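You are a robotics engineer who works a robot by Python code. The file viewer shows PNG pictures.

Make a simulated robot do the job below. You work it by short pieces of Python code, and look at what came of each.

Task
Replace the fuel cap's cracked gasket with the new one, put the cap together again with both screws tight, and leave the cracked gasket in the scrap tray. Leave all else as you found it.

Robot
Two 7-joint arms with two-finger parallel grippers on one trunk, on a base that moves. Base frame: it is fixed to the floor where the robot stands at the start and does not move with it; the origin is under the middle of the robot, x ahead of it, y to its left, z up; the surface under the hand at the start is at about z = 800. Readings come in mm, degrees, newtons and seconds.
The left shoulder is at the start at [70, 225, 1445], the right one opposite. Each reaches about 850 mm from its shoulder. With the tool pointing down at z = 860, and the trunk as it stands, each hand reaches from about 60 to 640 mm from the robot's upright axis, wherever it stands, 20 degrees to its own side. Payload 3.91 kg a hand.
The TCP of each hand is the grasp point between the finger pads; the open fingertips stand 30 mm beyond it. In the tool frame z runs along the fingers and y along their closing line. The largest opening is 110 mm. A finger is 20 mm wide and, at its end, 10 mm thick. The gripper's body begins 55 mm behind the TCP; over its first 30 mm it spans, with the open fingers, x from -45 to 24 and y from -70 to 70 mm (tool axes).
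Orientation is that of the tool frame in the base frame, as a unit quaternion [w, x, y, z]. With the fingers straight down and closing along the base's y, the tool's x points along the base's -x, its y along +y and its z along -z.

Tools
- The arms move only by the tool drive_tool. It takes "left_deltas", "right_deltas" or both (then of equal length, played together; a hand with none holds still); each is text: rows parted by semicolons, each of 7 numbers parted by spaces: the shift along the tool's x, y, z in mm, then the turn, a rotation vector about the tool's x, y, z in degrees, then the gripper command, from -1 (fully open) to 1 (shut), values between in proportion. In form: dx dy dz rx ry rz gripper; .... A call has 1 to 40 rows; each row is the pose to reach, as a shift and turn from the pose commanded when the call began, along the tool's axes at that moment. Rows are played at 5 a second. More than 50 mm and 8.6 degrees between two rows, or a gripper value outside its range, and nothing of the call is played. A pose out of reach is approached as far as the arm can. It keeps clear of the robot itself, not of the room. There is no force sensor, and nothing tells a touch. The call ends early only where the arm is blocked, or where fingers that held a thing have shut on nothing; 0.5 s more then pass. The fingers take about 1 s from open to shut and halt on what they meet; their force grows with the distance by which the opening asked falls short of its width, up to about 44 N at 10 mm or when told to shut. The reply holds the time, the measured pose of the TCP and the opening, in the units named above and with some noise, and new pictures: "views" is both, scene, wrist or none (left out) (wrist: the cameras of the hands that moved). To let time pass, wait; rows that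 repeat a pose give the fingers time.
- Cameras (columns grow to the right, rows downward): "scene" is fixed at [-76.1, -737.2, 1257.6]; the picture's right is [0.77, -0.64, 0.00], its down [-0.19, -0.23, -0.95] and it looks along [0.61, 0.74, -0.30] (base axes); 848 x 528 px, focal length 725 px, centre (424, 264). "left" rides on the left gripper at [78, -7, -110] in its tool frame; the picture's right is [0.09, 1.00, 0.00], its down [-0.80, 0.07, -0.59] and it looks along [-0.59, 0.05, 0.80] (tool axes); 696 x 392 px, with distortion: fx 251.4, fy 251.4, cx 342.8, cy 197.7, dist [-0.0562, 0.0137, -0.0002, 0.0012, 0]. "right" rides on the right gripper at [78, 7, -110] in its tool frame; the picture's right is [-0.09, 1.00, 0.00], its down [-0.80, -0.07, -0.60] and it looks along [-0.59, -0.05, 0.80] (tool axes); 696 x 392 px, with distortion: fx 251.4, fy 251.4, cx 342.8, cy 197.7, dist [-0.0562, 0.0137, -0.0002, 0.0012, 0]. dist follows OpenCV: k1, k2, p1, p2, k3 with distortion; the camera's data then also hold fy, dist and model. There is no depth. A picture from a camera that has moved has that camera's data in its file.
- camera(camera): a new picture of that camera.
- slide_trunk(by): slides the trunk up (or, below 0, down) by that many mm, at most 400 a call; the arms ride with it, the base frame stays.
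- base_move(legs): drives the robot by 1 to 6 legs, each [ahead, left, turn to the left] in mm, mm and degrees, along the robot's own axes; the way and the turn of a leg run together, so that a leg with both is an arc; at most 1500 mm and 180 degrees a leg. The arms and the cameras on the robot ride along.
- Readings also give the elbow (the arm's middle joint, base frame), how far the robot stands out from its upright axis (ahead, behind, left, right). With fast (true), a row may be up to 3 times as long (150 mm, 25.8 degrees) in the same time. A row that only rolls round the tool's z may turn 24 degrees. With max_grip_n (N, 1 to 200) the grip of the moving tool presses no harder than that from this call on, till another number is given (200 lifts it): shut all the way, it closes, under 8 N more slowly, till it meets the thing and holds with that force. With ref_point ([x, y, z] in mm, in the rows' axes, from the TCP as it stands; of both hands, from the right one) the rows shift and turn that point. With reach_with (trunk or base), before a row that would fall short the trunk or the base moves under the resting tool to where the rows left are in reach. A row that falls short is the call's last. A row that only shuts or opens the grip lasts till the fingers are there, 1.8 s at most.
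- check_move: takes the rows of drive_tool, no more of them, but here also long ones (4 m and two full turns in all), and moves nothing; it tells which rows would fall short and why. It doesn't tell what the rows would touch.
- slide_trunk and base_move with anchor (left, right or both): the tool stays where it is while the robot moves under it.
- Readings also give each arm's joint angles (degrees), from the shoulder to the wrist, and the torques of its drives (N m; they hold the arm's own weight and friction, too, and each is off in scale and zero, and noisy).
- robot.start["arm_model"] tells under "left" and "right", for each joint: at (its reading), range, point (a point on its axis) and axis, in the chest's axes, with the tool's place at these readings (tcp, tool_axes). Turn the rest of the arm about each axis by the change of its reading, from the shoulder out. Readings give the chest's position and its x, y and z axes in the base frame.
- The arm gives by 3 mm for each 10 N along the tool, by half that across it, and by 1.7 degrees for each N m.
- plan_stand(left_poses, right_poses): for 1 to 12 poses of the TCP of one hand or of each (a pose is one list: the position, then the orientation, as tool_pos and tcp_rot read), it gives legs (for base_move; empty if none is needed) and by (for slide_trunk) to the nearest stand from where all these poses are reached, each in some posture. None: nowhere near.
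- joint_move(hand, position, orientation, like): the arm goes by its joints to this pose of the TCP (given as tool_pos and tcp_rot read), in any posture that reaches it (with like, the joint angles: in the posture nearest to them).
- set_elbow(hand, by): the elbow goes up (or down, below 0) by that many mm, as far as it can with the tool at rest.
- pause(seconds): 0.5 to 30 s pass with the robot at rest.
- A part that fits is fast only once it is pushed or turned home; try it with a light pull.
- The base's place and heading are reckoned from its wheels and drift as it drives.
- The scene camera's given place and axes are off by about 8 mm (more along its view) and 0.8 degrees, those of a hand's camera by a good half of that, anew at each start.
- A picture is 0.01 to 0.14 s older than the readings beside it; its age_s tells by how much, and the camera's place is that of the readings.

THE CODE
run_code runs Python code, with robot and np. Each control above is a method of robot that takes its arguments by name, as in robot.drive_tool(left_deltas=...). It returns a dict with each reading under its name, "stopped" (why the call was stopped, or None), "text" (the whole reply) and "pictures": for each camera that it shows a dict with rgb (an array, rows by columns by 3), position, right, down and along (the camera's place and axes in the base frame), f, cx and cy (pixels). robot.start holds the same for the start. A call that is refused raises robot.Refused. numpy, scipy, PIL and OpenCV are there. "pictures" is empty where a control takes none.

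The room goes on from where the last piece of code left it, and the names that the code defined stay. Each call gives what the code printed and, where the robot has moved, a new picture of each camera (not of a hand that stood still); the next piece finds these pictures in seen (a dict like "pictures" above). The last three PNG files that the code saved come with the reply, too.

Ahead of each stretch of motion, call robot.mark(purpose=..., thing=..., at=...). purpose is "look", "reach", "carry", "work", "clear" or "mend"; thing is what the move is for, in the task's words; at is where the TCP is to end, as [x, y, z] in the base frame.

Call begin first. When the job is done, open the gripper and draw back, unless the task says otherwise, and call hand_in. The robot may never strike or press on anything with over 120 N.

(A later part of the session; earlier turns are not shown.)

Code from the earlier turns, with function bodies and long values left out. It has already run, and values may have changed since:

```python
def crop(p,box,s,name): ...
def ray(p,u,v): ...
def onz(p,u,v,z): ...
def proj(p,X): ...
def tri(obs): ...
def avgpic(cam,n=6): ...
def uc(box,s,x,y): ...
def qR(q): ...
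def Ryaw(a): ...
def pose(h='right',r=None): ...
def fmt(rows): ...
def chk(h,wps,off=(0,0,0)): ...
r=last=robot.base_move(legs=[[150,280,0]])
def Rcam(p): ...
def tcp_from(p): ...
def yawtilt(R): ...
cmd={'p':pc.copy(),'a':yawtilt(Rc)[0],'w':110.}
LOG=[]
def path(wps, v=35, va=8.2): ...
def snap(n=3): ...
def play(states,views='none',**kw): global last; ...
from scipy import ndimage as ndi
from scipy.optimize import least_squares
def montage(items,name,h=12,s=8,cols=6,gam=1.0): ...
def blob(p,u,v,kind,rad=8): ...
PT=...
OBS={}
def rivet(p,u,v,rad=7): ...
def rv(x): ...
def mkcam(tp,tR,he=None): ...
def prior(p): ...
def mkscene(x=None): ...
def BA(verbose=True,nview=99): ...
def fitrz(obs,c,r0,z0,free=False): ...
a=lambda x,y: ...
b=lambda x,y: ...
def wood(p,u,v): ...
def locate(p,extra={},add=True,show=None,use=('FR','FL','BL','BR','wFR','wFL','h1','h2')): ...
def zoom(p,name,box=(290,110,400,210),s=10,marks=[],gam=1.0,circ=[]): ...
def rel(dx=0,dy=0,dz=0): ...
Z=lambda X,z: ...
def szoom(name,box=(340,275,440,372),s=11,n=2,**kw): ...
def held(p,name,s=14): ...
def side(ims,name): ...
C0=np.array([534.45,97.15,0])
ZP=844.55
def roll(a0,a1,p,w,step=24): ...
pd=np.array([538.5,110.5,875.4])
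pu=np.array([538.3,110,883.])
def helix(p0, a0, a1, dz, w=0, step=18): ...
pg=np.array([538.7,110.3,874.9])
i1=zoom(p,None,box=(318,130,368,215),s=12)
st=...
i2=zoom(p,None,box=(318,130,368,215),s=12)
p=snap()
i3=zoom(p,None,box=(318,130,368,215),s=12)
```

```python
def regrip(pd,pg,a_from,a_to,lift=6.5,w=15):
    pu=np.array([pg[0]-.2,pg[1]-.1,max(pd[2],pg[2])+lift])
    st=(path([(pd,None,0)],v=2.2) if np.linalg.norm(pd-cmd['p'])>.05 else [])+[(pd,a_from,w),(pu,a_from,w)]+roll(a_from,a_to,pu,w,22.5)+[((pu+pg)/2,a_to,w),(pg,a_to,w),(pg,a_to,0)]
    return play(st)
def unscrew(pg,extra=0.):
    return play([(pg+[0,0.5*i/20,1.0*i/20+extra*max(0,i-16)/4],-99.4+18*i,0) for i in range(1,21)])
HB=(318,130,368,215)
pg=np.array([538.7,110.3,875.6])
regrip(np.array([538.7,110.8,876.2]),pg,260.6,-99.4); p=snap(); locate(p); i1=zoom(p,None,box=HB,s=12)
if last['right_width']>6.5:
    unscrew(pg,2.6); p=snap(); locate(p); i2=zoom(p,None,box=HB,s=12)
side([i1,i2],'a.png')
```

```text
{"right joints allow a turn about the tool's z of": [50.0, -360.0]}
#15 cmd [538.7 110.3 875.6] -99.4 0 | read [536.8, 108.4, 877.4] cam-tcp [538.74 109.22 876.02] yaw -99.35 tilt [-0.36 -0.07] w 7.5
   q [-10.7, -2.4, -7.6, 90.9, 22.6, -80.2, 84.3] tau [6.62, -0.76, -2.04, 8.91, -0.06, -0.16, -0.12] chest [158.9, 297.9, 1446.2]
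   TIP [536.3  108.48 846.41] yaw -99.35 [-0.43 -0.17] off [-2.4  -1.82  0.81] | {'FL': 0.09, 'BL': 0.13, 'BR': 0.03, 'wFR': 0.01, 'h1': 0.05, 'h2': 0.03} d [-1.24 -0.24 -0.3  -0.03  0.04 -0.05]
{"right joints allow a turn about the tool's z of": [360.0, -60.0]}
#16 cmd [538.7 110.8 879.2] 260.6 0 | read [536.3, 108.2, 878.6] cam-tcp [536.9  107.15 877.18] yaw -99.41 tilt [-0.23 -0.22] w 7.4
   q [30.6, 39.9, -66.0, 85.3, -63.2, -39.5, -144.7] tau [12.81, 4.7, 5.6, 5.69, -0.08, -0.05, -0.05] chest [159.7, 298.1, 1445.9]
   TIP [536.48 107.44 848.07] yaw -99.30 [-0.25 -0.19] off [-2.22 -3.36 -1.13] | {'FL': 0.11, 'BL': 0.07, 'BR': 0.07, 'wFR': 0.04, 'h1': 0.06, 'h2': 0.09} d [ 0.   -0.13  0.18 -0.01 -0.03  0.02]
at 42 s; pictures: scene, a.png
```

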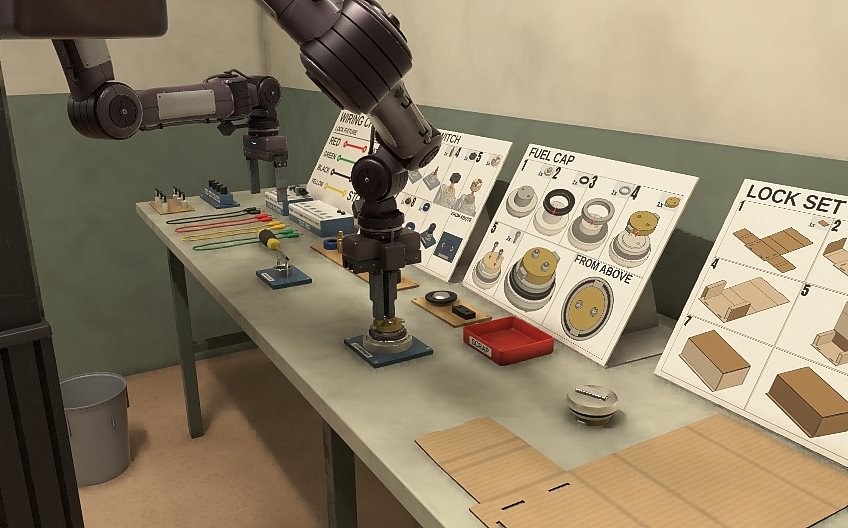

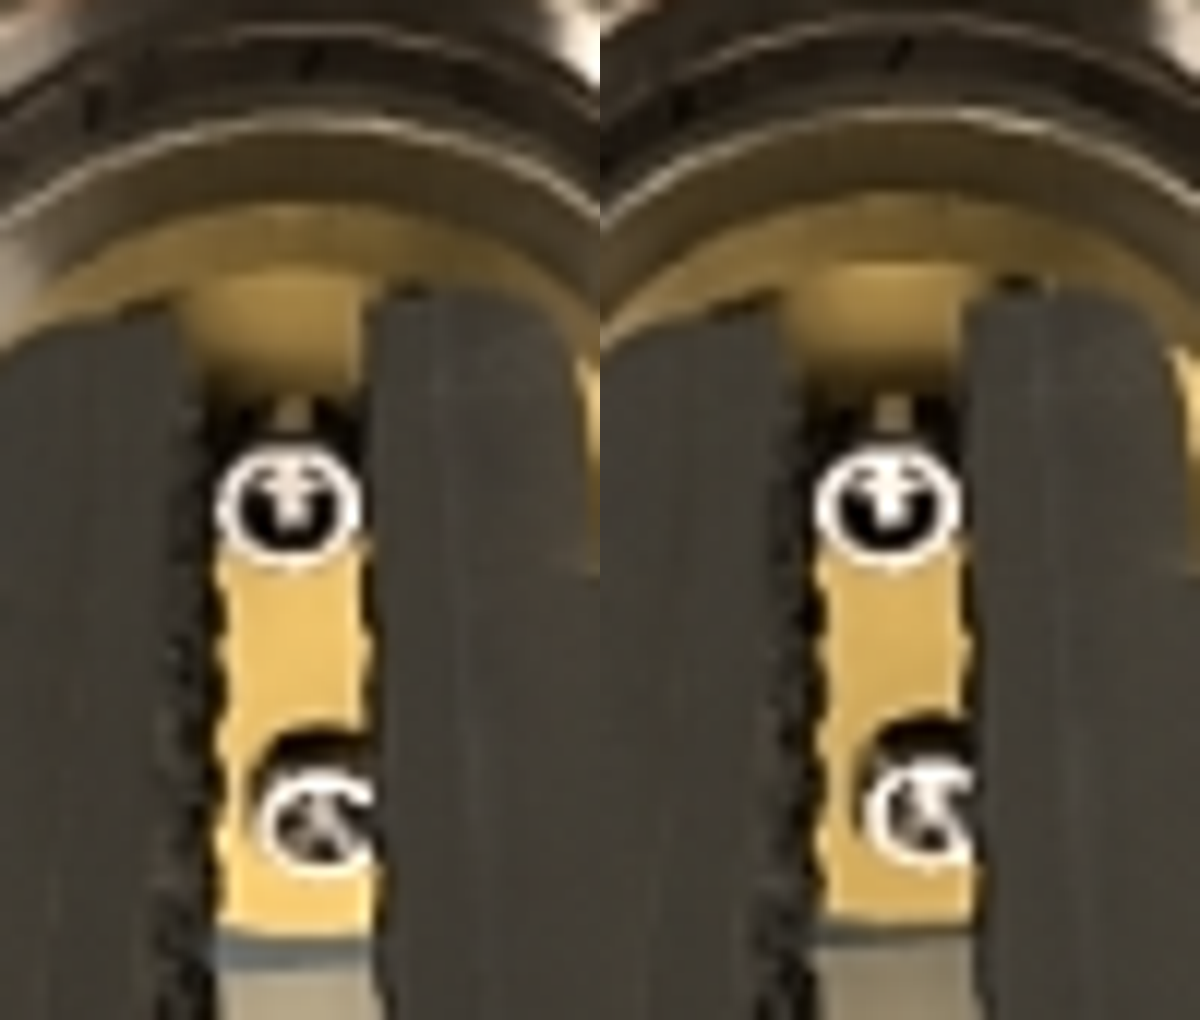

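```python
def shift(a,b,box,init=(0,0)):
    x0,y0,x1,y1=box
    ga=ndi.gaussian_filter(a['rgb'].astype(float).mean(-1),.8); gb=ndi.gaussian_filter(b['rgb'].astype(float).mean(-1),.8)
    yy,xx=np.mgrid[y0:y1,x0:x1]; T=ga[y0:y1,x0:x1]
    f=lambda x:(ndi.map_coordinates(gb,[yy+x[1],xx+x[0]],order=1)*x[2]+x[3]-T).ravel()
    return least_squares(f,[init[0]+.01,init[1]+.01,1,0]).x[:2]
for i,j in [(5,8),(8,10),(12,13),(13,14),(15,16)]:
    a,b=LOG[i],LOG[j]
    print(i,j,'s1',shift(a,b,(337,165,348,179)),'s2',shift(a,b,(338,188,348,204)),'ring',shift(a,b,(320,124,365,150)),'lug',shift(a,b,(377,166,386,186)))
szoom('c.png',circ=[(Z(C0,ZP),22)])
```

```text
5 8 s1 [-0.01 -0.44] s2 [-0.2  -1.03] ring [ 0.05 -0.79] lug [-0.27 -0.81]
8 10 s1 [0.   0.01] s2 [0.27 0.02] ring [ 0.21 -0.16] lug [-0.05 -0.59]
12 13 s1 [-0.1  -0.22] s2 [-0.2  -0.92] ring [ 0.26 -0.66] lug [-0.4  -0.67]
13 14 s1 [0.01 0.01] s2 [-0.1   0.02] ring [-0.07 -0.05] lug [-0.02 -0.  ]
15 16 s1 [-0.09  0.05] s2 [ 0.66 -0.97] ring [-0.32 -0.77] lug [-0.24 -1.91]
at 42 s; pictures: c.png
```

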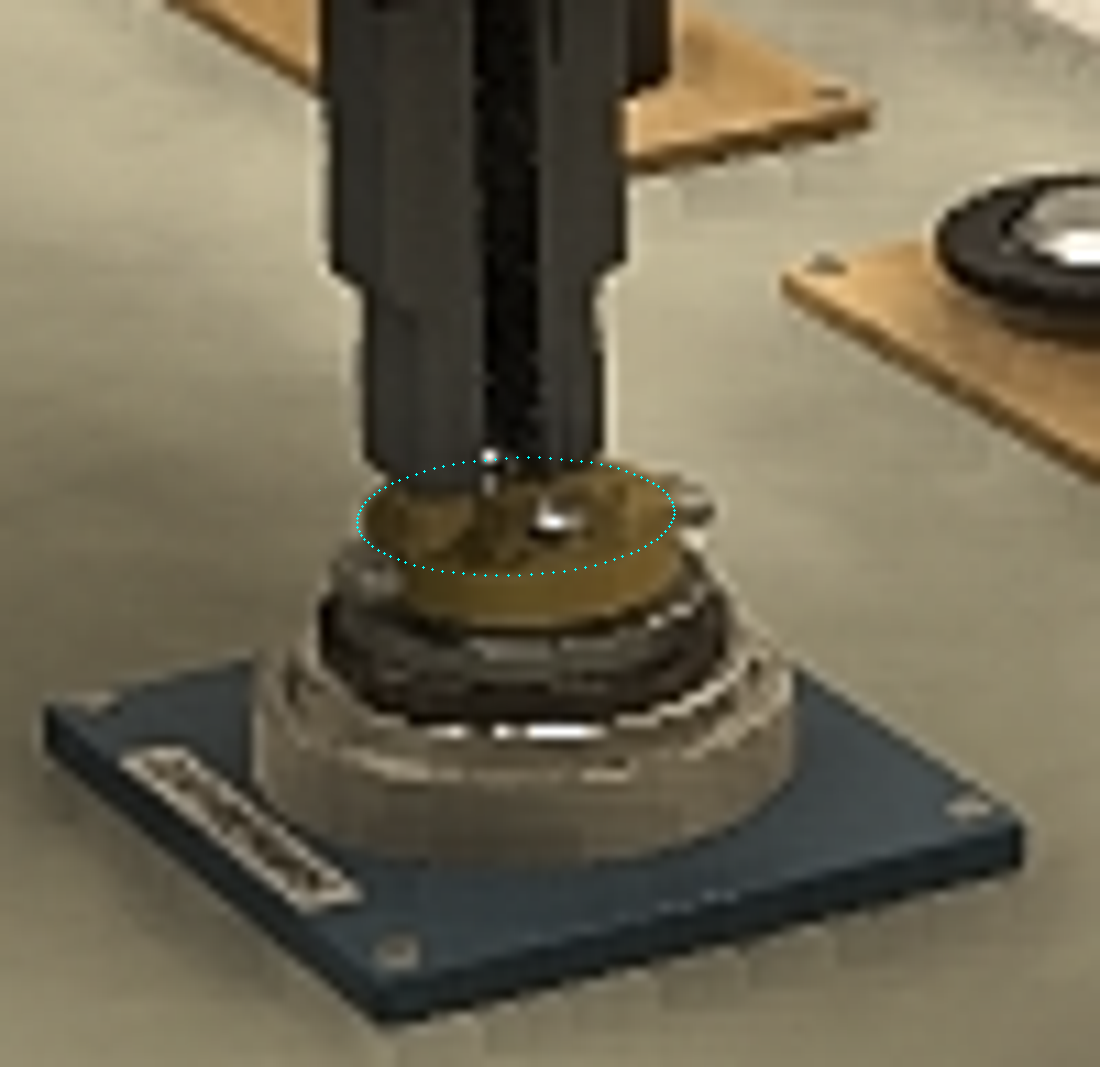

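```python
play([(rel(0,0.1*i,0.4*i),260.6+11.25*i,0) for i in range(1,5)]); p=snap(); locate(p)
zoom(p,'b.png',box=(280,110,400,220),s=8,marks=[PT['s1'],PT['s2']],circ=[(Z(C0,ZP),22)])
szoom('c.png',circ=[(Z(C0,ZP),22)])
```

```text
{"right joints allow a turn about the tool's z of": [360.0, -20.0]}
#17 cmd [538.7 111.2 880.8] 305.6 0 | read [538.0, 108.0, 880.9] cam-tcp [538.3  108.5  880.02] yaw -54.35 tilt [-0.24  0.01] w 7.4
   q [56.5, 40.3, -103.6, 88.0, -52.5, -23.7, -172.8] tau [14.6, 3.45, 5.13, 3.95, -0.08, -0.1, 0.0] chest [159.9, 297.9, 1443.8]
   TIP [537.93 108.83 850.4 ] yaw -54.27 [-0.26  0.07] off [-0.77 -2.37 -0.4 ] | {'FR': 0.2, 'FL': 0.22, 'BL': 0.35, 'wFR': 0.12, 'wFL': 0.08, 'h1': 0.03} d [-0.09  0.54 -0.06  0.06  0.01  0.03]
at 43 s; pictures: scene, right, b.png, c.png
```

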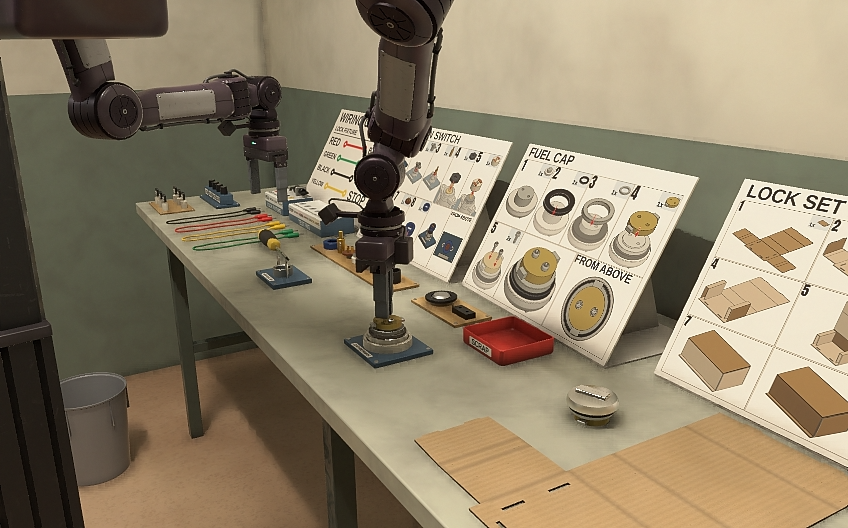

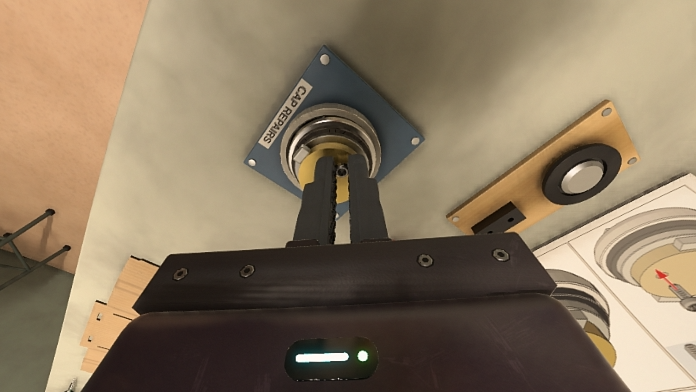

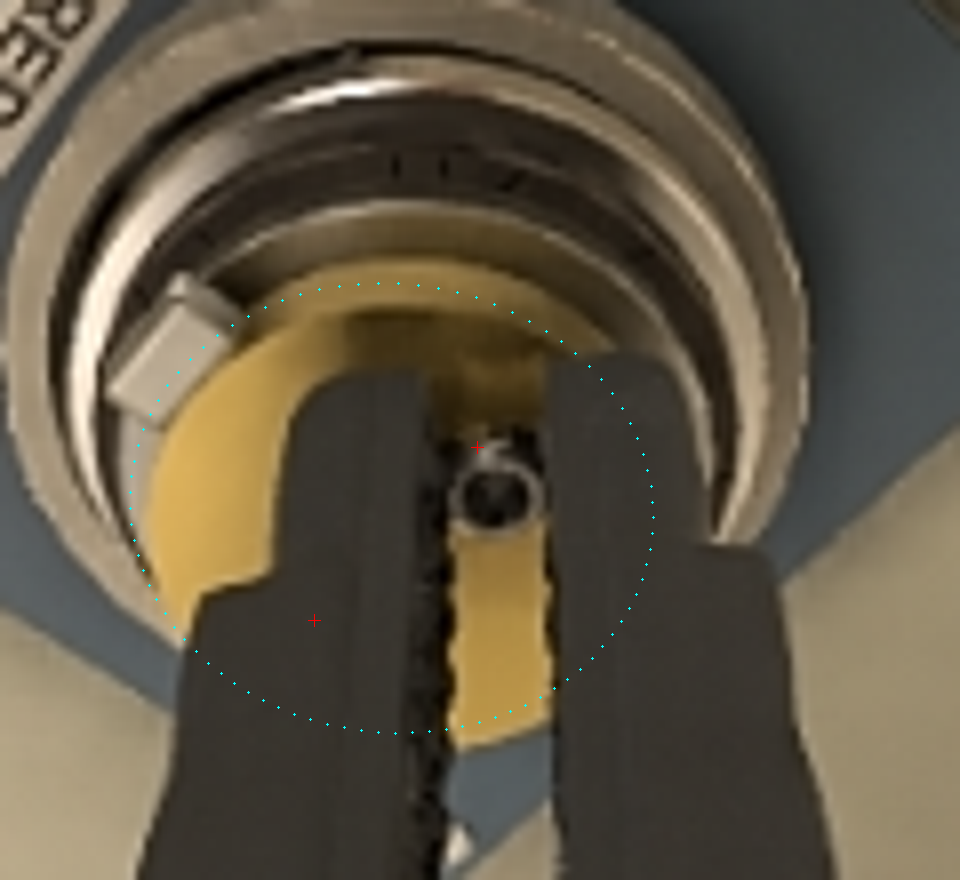

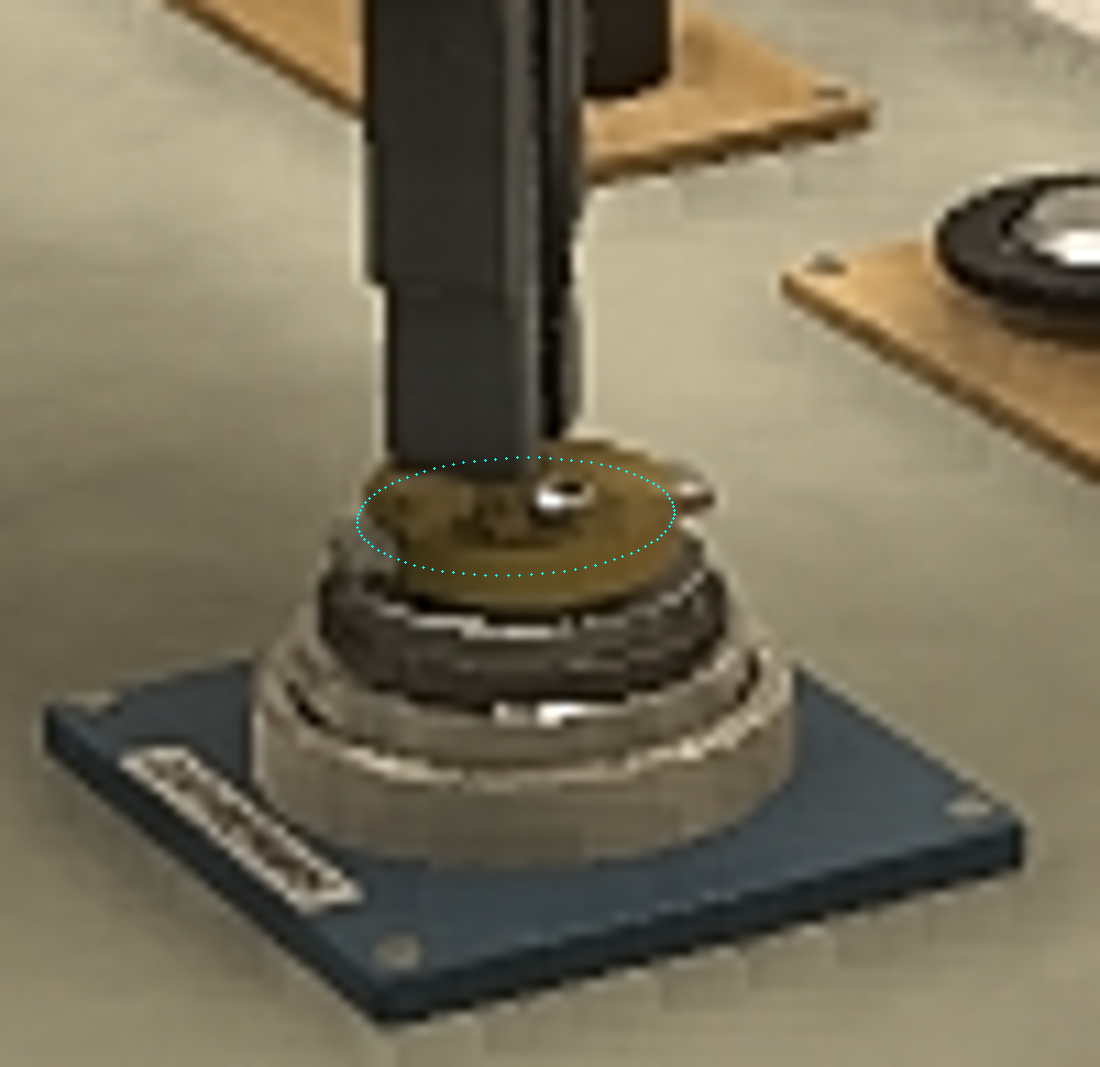

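```python
def stroke(pd,pg,afrom,extra=3.0):
    regrip(pd,pg,afrom,-99.4); a=snap(2); locate(a); i1=zoom(a,None,box=HB,s=8)
    if last['right_width']>6.5:
        unscrew(pg,extra); b=snap(2); locate(b); i2=zoom(b,None,box=HB,s=8)
        print('hand rise',b['tip'][2]-a['tip'][2],'s1',shift(a,b,(337,165,348,179)),'ring',shift(a,b,(320,124,365,150),(0,-1)))
        q=avgpic('scene',1); q['cam']=mkscene(); i3=zoom(q,None,(355,285,420,365),8,circ=[(Z(C0,ZP),22)])
        side([i1,i2,i3],'a.png')
stroke(np.array([537.8,110.7,876.3]),np.array([538.7,110.3,876.3]),305.6)
```

```text
Traceback (most recent call last):
  File "code30", line 9, in <module>
    stroke(np.array([537.8,110.7,876.3]),np.array([538.7,110.3,876.3]),305.6)
    ~~~~~~^^^^^^^^^^^^^^^^^^^^^^^^^^^^^^^^^^^^^^^^^^^^^^^^^^^^^^^^^^^^^^^^^^^
  File "code30", line 3, in stroke
    regrip(pd,pg,afrom,-99.4); a=snap(2); locate(a); i1=zoom(a,None,box=HB,s=8)
    ~~~~~~^^^^^^^^^^^^^^^^^^^
  File "code27", line 5, in regrip
    return play(st)
  File "code12", line 9, in play
    last=robot.drive_tool(right_deltas=fmt(rows),views=views,**kw)
Refused: 405.0 is not a number from -400 to 400
at 43 s; pictures: none, as the robot has not moved
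```

```python
def play(states,views='none',**kw):
    global last
    states=list(states)
    while states:
        n=0
        while n<min(40,len(states)) and abs(states[n][1]-cmd['a'])<=395: n+=1
        ch,states=states[:n],states[n:]; R0_=Ryaw(cmd['a'])
        rows=[list(R0_.T@(np.array(p)-cmd['p']))+[0,0,-(a-cmd['a']),float(np.clip(1-w/55,-1,1))] for p,a,w in ch]
        last=robot.drive_tool(right_deltas=fmt(rows),views=views,**kw)
        cmd.update(p=np.array(ch[-1][0],float),a=ch[-1][1],w=ch[-1][2])
        odd={k:v for k,v in last.items() if k not in robot.start and 'allow a turn' not in k}
        if odd: print(odd)
        if last['stopped'] or [k for k in odd if 'grip' not in k]:
            print('!!',last['stopped']); raise RuntimeError(last['text'])
    return True
stroke(np.array([537.8,110.7,876.3]),np.array([538.7,110.3,876.3]),305.6)
```

```text
#18 cmd [538.7 110.3 876.3] -99.4 0 | read [536.5, 107.3, 878.2] cam-tcp [536.83 105.93 878.05] yaw -99.29 tilt [-0.04 -0.11] w 7.4
   q [-6.8, 9.2, -5.6, 88.9, -43.6, -77.8, 149.1] tau [7.68, 1.24, 0.91, 7.95, 0.11, -0.09, -0.09] chest [156.6, 298.9, 1445.6]
   TIP [536.36 107.62 847.93] yaw -99.30 [-0.08 -0.06] off [-2.34 -2.68  1.63] | {'FL': 0.05, 'BL': 0.05, 'BR': 0.05, 'wFR': 0.15, 'h1': 0.14, 'h2': 0.05} d [-0.26  1.03 -0.2   0.03  0.02  0.01]
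#19 cmd [538.7 110.8 880.3] 260.6 0 | read [538.0, 108.6, 880.6] cam-tcp [536.49 108.25 879.32] yaw -99.11 tilt [-0.13  0.09] w 7.0
   q [49.9, 41.5, -94.1, 87.4, -55.6, -27.3, -132.4] tau [15.16, 2.69, 5.49, 4.02, -0.04, -0.02, 0.0] chest [159.7, 297.7, 1445.1]
   TIP [536.86 107.96 850.34] yaw -99.16 [-0.14  0.13] off [-1.84 -2.84  0.04] | {'FL': 0.03, 'BL': 0.14, 'BR': 0.05, 'wFR': 0.13, 'h2': 0.08} d [-0.3  -0.53  0.38 -0.05 -0.03 -0.1 ]
hand rise 2.411006522495768 s1 [-0.03  0.08] ring [ 0.13 -0.47]
at 55 s; pictures: scene, right, a.png
```

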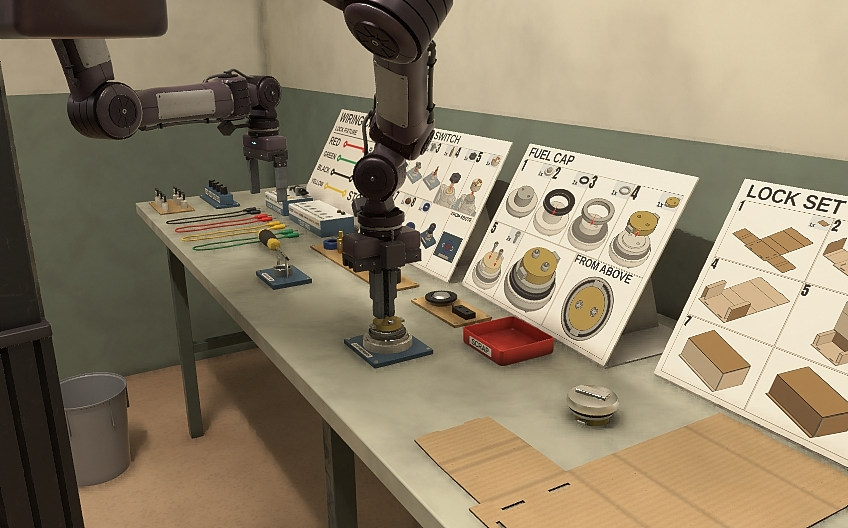

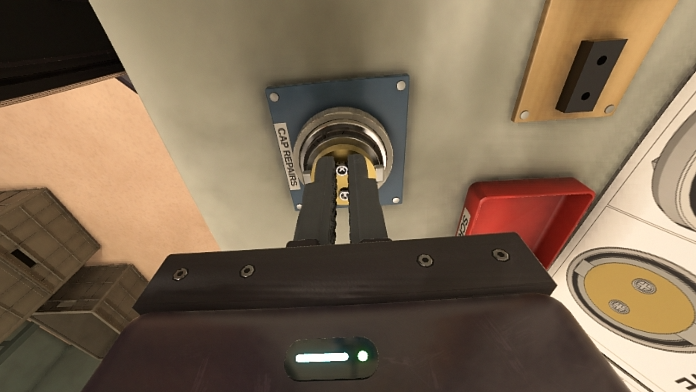

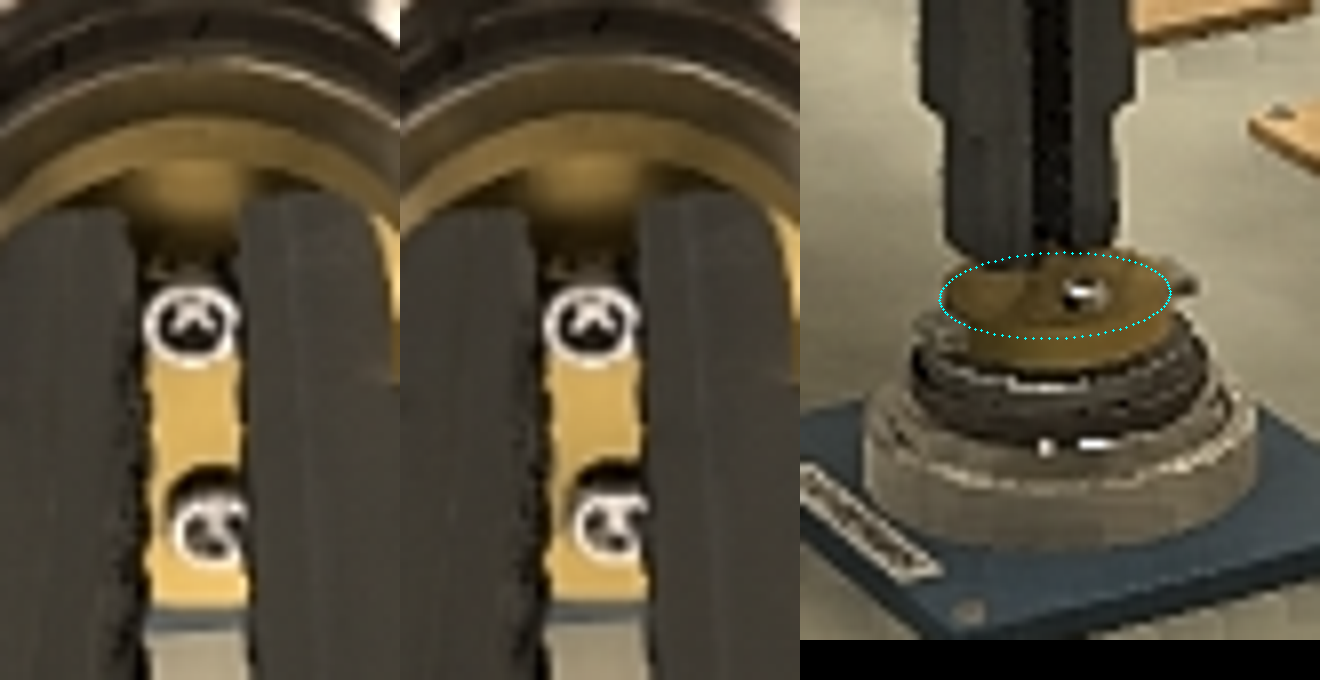

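```python
stroke(np.array([538.3,110.7,877.5]),np.array([538.7,110.6,876.3]),260.6)
```

```text
#20 cmd [538.7 110.6 876.3] -99.4 0 | read [536.2, 108.5, 877.7] cam-tcp [537.27 107.04 876.18] yaw -99.68 tilt [-0.06 -0.12] w 7.6
   q [-6.9, 9.2, -5.9, 88.9, -42.4, -77.8, 148.5] tau [7.69, 1.11, -0.35, 9.09, -0.03, -0.05, -0.08] chest [158.0, 298.4, 1446.2]
   TIP [536.54 107.82 847.24] yaw -99.53 [-0.09 -0.12] off [-2.16 -2.78  0.94] | {'FL': 0.04, 'BL': 0.01, 'BR': 0.03, 'wFR': 0.2, 'h2': 0.21} d [-0.15  0.11  0.31  0.01 -0.03  0.05]
#21 cmd [538.7 111.1 880.3] 260.6 0 | read [537.8, 108.2, 881.8] cam-tcp [537.61 107.44 880.38] yaw -99.18 tilt [-0.12 -0.03] w 7.5
   q [49.5, 41.3, -93.3, 87.2, -56.1, -27.8, -132.4] tau [13.01, 2.86, 4.89, 3.35, 0.16, -0.09, -0.08] chest [157.7, 298.7, 1445.3]
   TIP [537.17 108.2  850.95] yaw -99.22 [-0.17 -0.1 ] off [-1.53 -2.9   0.65] | {'FL': 0.17, 'BL': 0.12, 'BR': 0.12, 'wFR': 0.29, 'h1': 0.15, 'h2': 0.02} d [-0.44  0.44 -0.14 -0.01  0.02 -0.01]
hand rise 3.707919467456577 s1 [-0.04  0.02] ring [-0.33 -1.15]
at 65 s; pictures: scene, a.png
```

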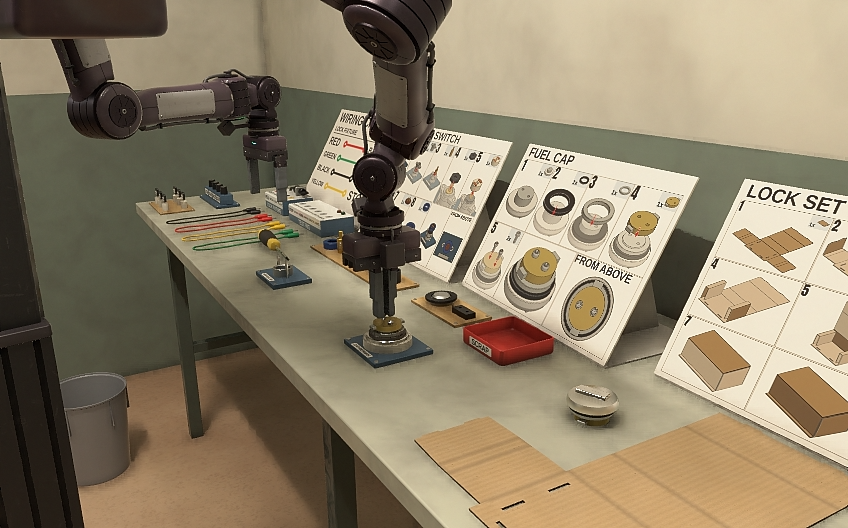

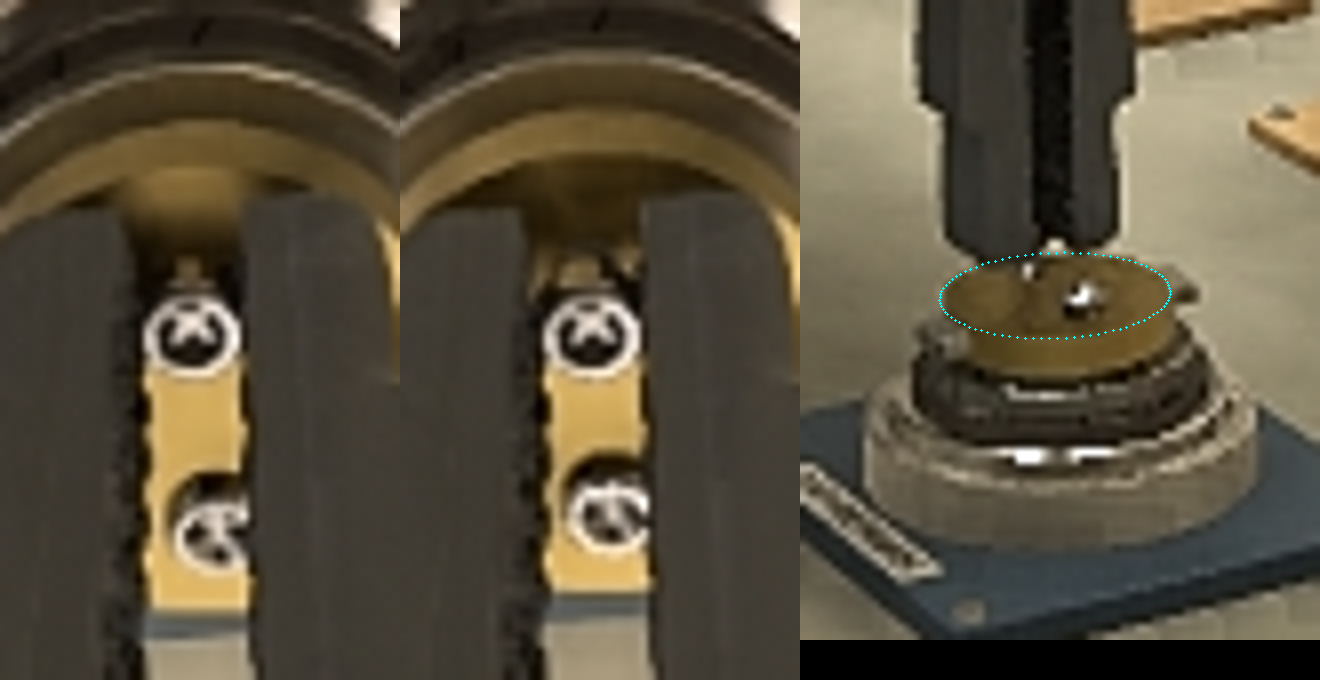

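```python
robot.mark(purpose="carry",thing="first screw to the parking block",at=[711,126,850])
play(path([(rel(-0.4,0,6),None,0,3),(rel(-0.4,0,24),None,0,6)])); p=snap(); locate(p)
i1=zoom(p,None,box=(318,120,368,200),s=12)
q=avgpic('scene',3); q['cam']=mkscene(); i3=zoom(q,None,(360,280,410,340),16,circ=[(Z(C0,ZP),22)],marks=[p['tip']-[0,0,k] for k in (0,5,10,15)])
side([i1,i3],'a.png')
```

```text
#22 cmd [538.3 111.1 904.3] 260.6 0.0 | read [537.4, 107.5, 906.3] cam-tcp [537.64 107.59 904.7 ] yaw -99.43 tilt [-0.19 -0.1 ] w 7.5
   q [51.1, 43.5, -92.0, 91.8, -59.9, -28.1, -129.3] tau [13.84, 3.96, 5.24, 4.18, -0.04, -0.13, -0.01] chest [157.7, 298.8, 1445.3]
   TIP [536.61 107.72 875.46] yaw -99.39 [-0.26 -0.13] off [-1.69 -3.38  1.16] | {'FL': 0.06, 'BL': 0.18, 'BR': 0.13, 'wFR': 0.09, 'h1': 0.08, 'h2': 0.03} d [-0.77  0.24 -0.04 -0.    0.08 -0.  ]
at 67 s; pictures: scene, right, a.png
```

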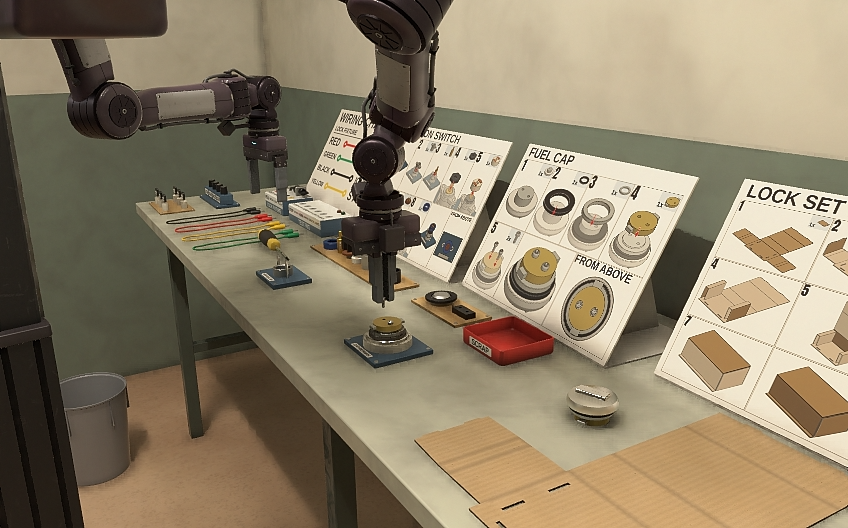

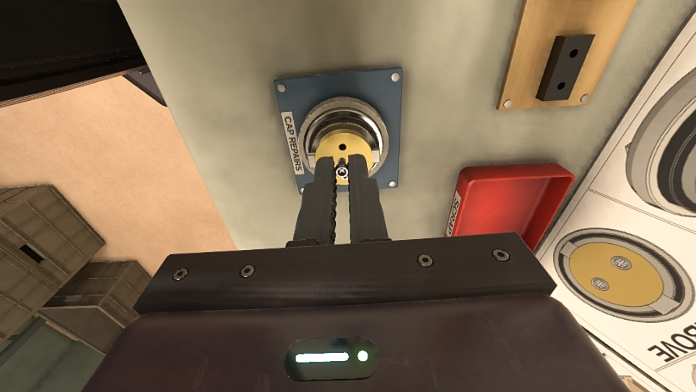

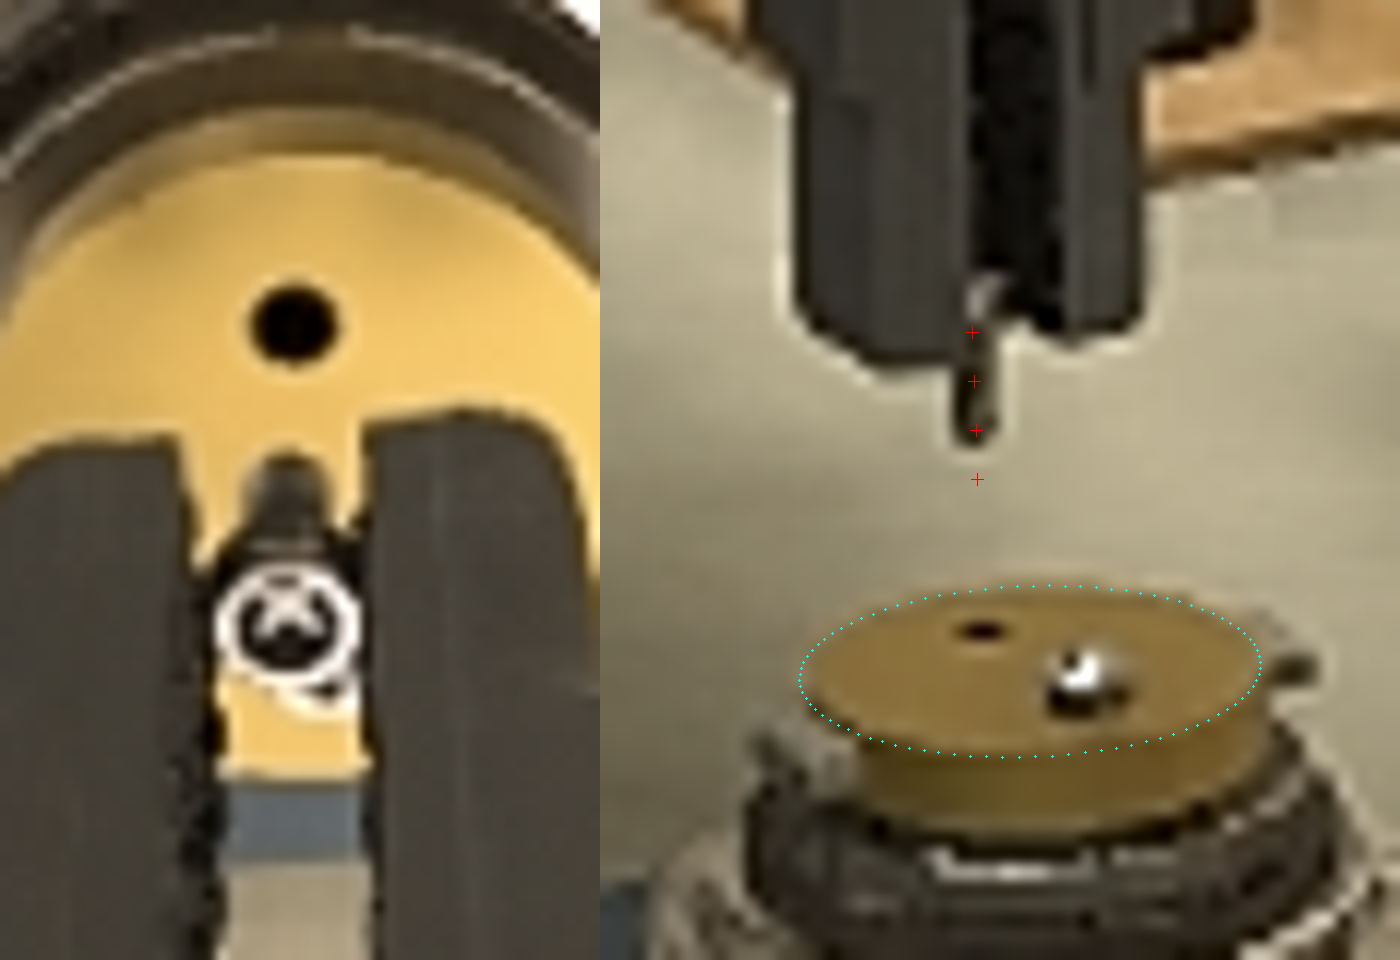

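```python
TC=mkcam(np.zeros(3),np.eye(3))
print('screw tip in tool',onz(TC,341.5,160.2,41),'head',onz(TC,341.5,171.8,35.3))
print('plate hole',onz(p['cam'],318+294/12-.5,120+324/12-.5,ZP))
def chk_states(st):
    R0_=Ryaw(cmd['a'])
    return robot.check_move(right_deltas=fmt([list(R0_.T@(np.array(p)-cmd['p']))+[0,0,-(a-cmd['a']),1] for p,a,w in st][:40]))['text']
def bez(P,a1,w1=None,n=None,v=22,va=20):
    P=[cmd['p']]+[np.array(x,float) for x in P]; a0=cmd['a']; w0=cmd['w']; w1=w0 if w1 is None else w1
    def B(t):
        Q=P
        while len(Q)>1: Q=[(1-t)*a+t*b for a,b in zip(Q[:-1],Q[1:])]
        return Q[0]
    pts=np.array([B(t) for t in np.linspace(0,1,400)]); s=np.r_[0,np.cumsum(np.linalg.norm(np.diff(pts,axis=0),axis=1))]
    n=n or int(max(np.ceil(s[-1]/v),np.ceil(abs(a1-a0)/va),3)); st=[]
    for i in range(1,n+1):
        t=i/n; e=t*t*(3-2*t)*.8+.2*t
        st.append((np.array([np.interp(e*s[-1],s,pts[:,k]) for k in range(3)]),a0+(a1-a0)*t,w0+(w1-w0)*min(1,t*1.5)))
    return st
H1=PT['h1'].copy(); H2=PT['h2'].copy(); OFF=np.array([-2.0,-2.4,1.0])
def ctip(X,z): return Z(X,z+30)-OFF
st=bez([ctip(H1,880)-[60,0,0],ctip(H1,870),ctip(H1,832)],-99.4)
print(chk_states(st))
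try: play(st)
except robot.Refused as e: print('refused',e)
```

```text
screw tip in tool [ 0.24 -0.11 41.  ] head [-5.37 -0.62 35.3 ]
plate hole [536.88 108.5  844.55]
every row is in reach
refused row 1 steps farther than a row can; nothing moved
at 67 s; pictures: scene
```

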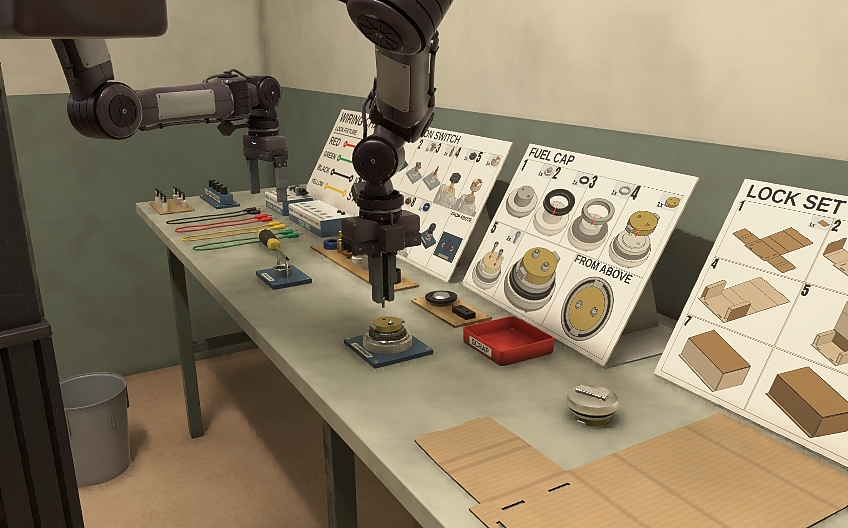

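```python
st=bez([ctip(H1,880)-[60,0,0],ctip(H1,870),ctip(H1,836)],80.6,va=8.58)
t=chk_states(st); print(t)
if 'every' in t:
    play(st); p=snap(); locate(p,use=('FR','FL','BL','BR','wFR','wFL','wBR'))
    i1=zoom(p,None,box=(308,110,378,200),s=10,gam=0.5,marks=[H1,H2])
    q=avgpic('scene',3); q['cam']=mkscene(); i3=zoom(q,None,(440,275,485,330),15,gam=.6,marks=[p['tip']-[0,0,k] for k in (0,11)])
    side([i1,i3],'a.png')
```

```text
every row is in reach
#23 cmd [713.16 128.02 865.  ] 80.6 0.0 | read [711.9, 125.1, 865.1] cam-tcp [711.87 124.54 865.26] yaw 80.73 tilt [-0.16 -0.07] w 7.5
   q [46.5, 10.3, -50.2, 28.1, -56.1, -40.2, -1.3] tau [19.02, 0.72, 1.97, 4.92, -0.11, -0.06, -0.11] chest [159.9, 298.4, 1445.6]
   TIP [711.29 125.45 835.39] yaw 80.66 [-0.27 -0.03] off [-1.88 -2.57  0.39] | {'FL': 0.06, 'BL': 0.2, 'wBR': 0.07} d [-0.46  0.64  0.21  0.04  0.15 -0.04]
at 72 s; pictures: scene, right, a.png
```

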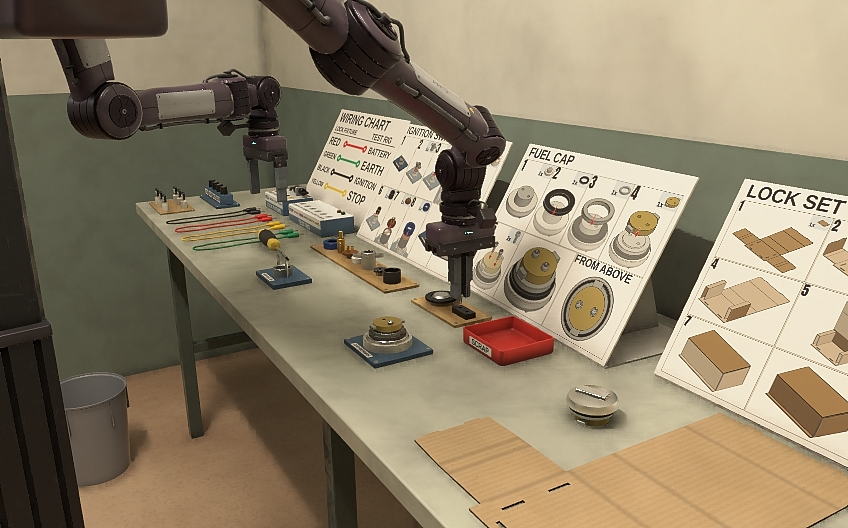

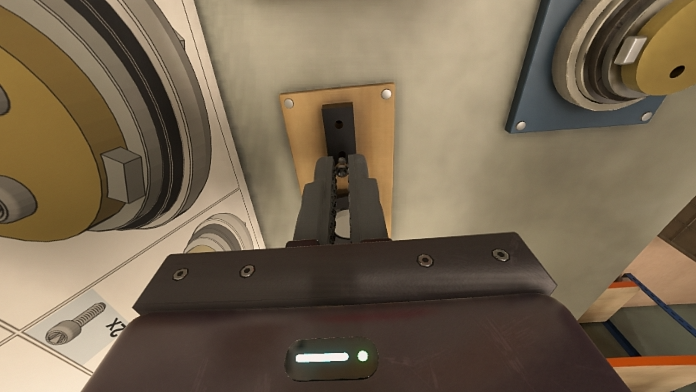

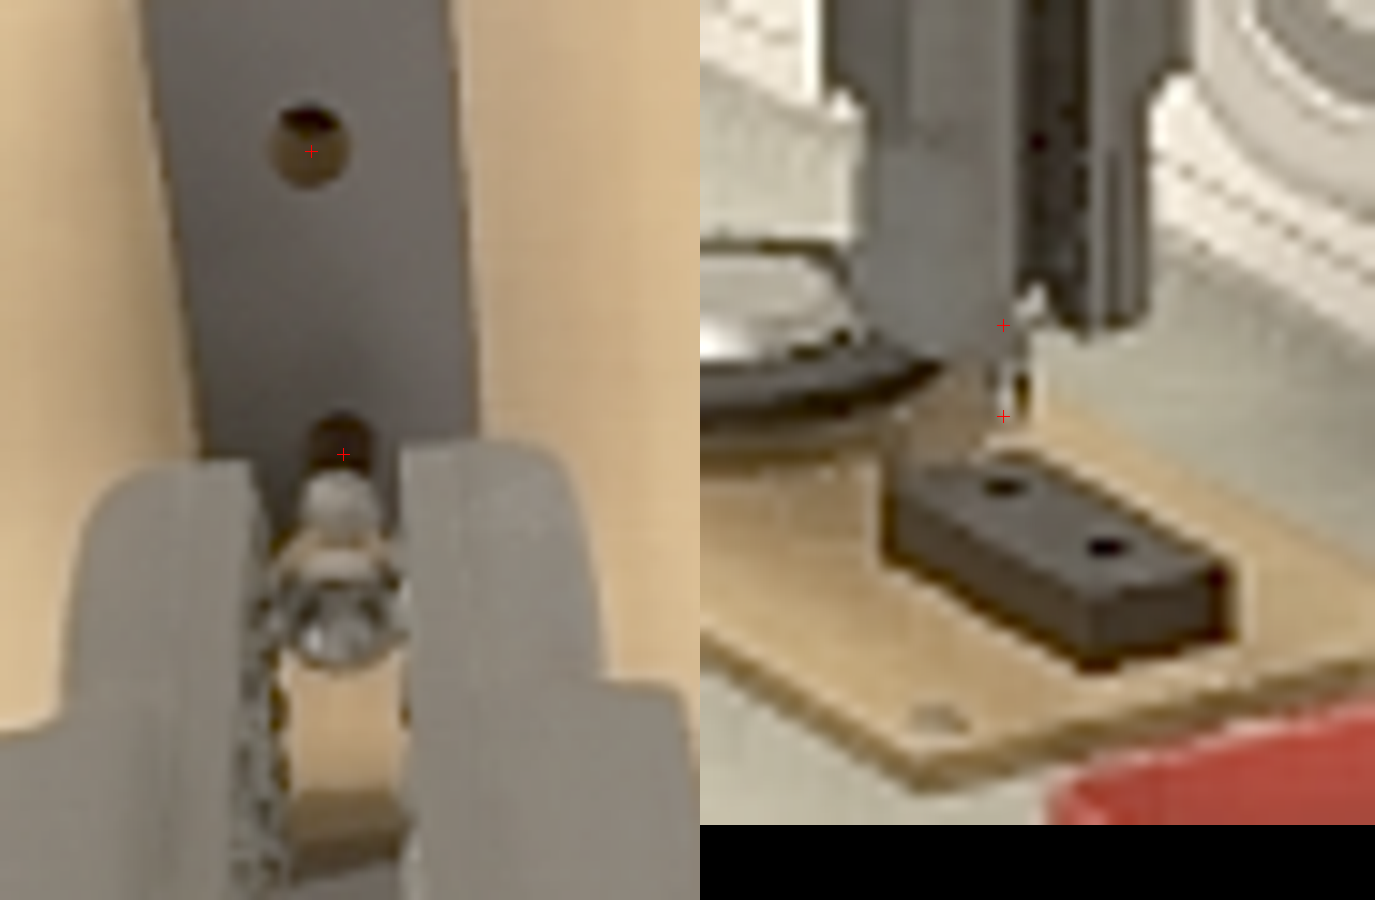

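```python
i=len(LOG)-1
OBS[(i,'h2')]=np.array([338.4,124.1]); OBS[(i,'h1')]=np.array([341.6,154.4])
montage([(p,*proj(p['cam'],PT[k])[0],k+' %.2f %.2f'%tuple(proj(p['cam'],PT[k])[0])) for k in ('wFR','wBR','BL','FL')],'a.png',h=10,s=14,cols=4)
print({k:v for k,v in OBS.items() if k[0]==i})
BA(nview=2)
crop(p,(30,280,150,360),8,'b.png')
```

```text
{(23, 'FL'): array([646.37, 116.15]), (23, 'BL'): array([520.7 , 125.42]), (23, 'wBR'): array([288.26, 103.19]), (23, 'h2'): array([338.4, 124.1]), (23, 'h1'): array([341.6, 154.4])}
he [ 1.63  0.99  0.51 -0.16 -0.06  0.28  9.63 29.7   0.86  0.17 -3.57  0.11
  0.55  0.59 -0.04] sd [0.22 0.17 0.38 0.05 0.06 0.07 0.07 0.3  0.07] rms [0.43, 0.58, 0.85, 0.52]
BL [586.03 137.98 808.53] [0.12 0.13 0.41]
BR [569.88  41.33 808.53] [0.14 0.22 0.41]
FL [499.09 152.48 808.52] [0.14 0.15 0.41]
FR [483.12  55.72 808.51] [0.18 0.23 0.41]
h1 [711.77 125.28 815.42] [0.27 0.22 0.42]
h2 [708.2  103.58 815.42] [0.27 0.23 0.42]
s1 [536.55 108.02 846.36] [0.13 0.21 0.47]
s2 [532.96  86.27 846.35] [0.14 0.24 0.47]
sw1 [689.94 310.74 805.81] [0.43 0.4  0.49]
wBR [737.39  84.53 805.81] [0.35 0.28 0.48]
wFL [697.41 231.22 805.8 ] [0.36 0.27 0.49]
wFR [674.56  94.67 805.83] [0.26 0.23 0.49]
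22 -99.38 [-0.27 -0.13] d [-0.56  0.2   0.02 -0.    0.09 -0.  ] tip [536.82 107.68 875.52] off [-1.48 -3.42  1.22]
23 80.69 [-0.21 -0.04] d [-0.08  0.34  0.4   0.03  0.09 -0.01] tip [711.69 125.14 835.58] off [-1.47 -2.88  0.58]
at 72 s; pictures: a.png, b.png
```

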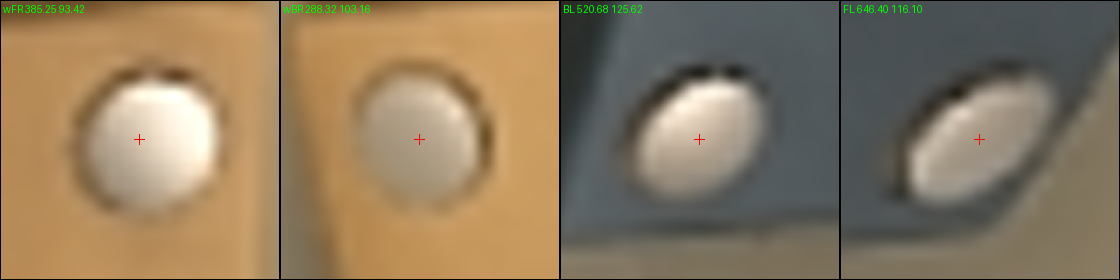

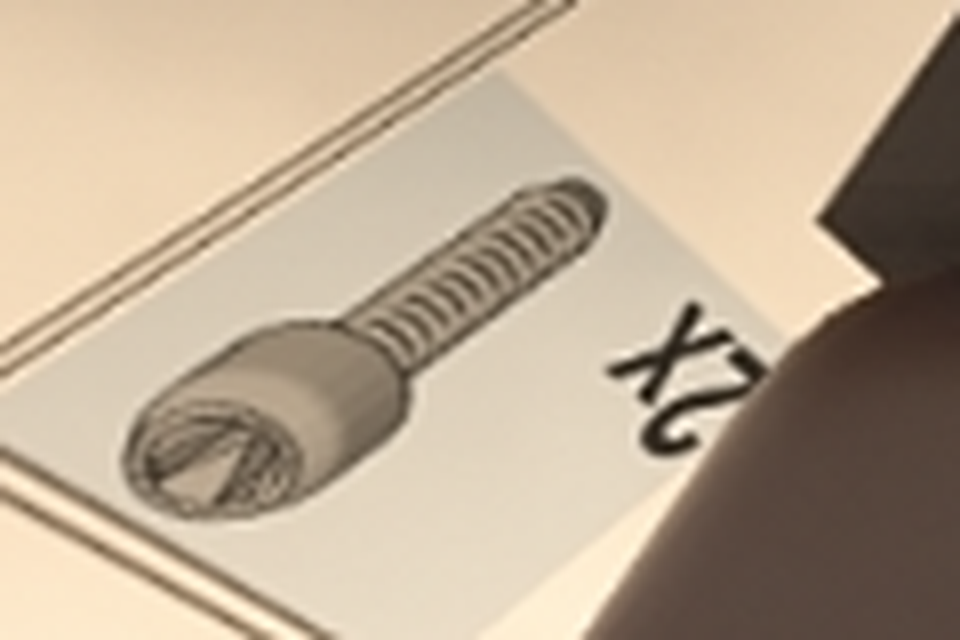

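```python
OBS[(23,'wFR')]=np.array([386.05,93.7]); BA(False)
H1=PT['h1'].copy(); H2=PT['h2'].copy(); print(H1,H2,LOG[23]['bp']+30*LOG[23]['bR'][:,2])
def blockview(p,marks=None,tipd=11,use=('FR','FL','BL','BR','wFR','wFL','wBR')):
    locate(p,use=use)
    i1=zoom(p,None,box=(308,110,378,200),s=9,gam=0.5,marks=marks or [H1,H2])
    q=avgpic('scene',2); q['cam']=mkscene(); i3=zoom(q,None,(440,280,485,330),14,gam=.6,marks=[p['tip']-[0,0,k] for k in (0,tipd)])
    side([i1,i3],'a.png')
play(path([(rel(0.1,0.2,-7.5),None,0)],v=3.8)); p=snap(); blockview(p)
```

```text
[711.75 125.27 815.47] [708.19 103.57 815.47] [711.71 125.18 835.47]
#24 cmd [713.26 128.22 857.5 ] 80.6 0.0 | read [711.0, 126.1, 858.0] cam-tcp [711.15 126.8  857.37] yaw 80.80 tilt [-0.17 -0.05] w 7.5
   q [47.0, 8.7, -50.3, 24.2, -54.0, -39.0, -4.0] tau [18.79, 0.72, 1.28, 5.4, 0.05, -0.11, 0.0] chest [160.0, 298.5, 1445.6]
   TIP [711.86 124.99 827.43] yaw 80.76 [-0.25  0.03] off [-1.41 -3.22 -0.07] | {'FL': 0.11, 'BL': 0.33, 'wFR': 0.57, 'wBR': 0.23} d [ 0.91 -1.47 -0.26  0.01  0.12 -0.01]
at 73 s; pictures: scene, right, a.png
```

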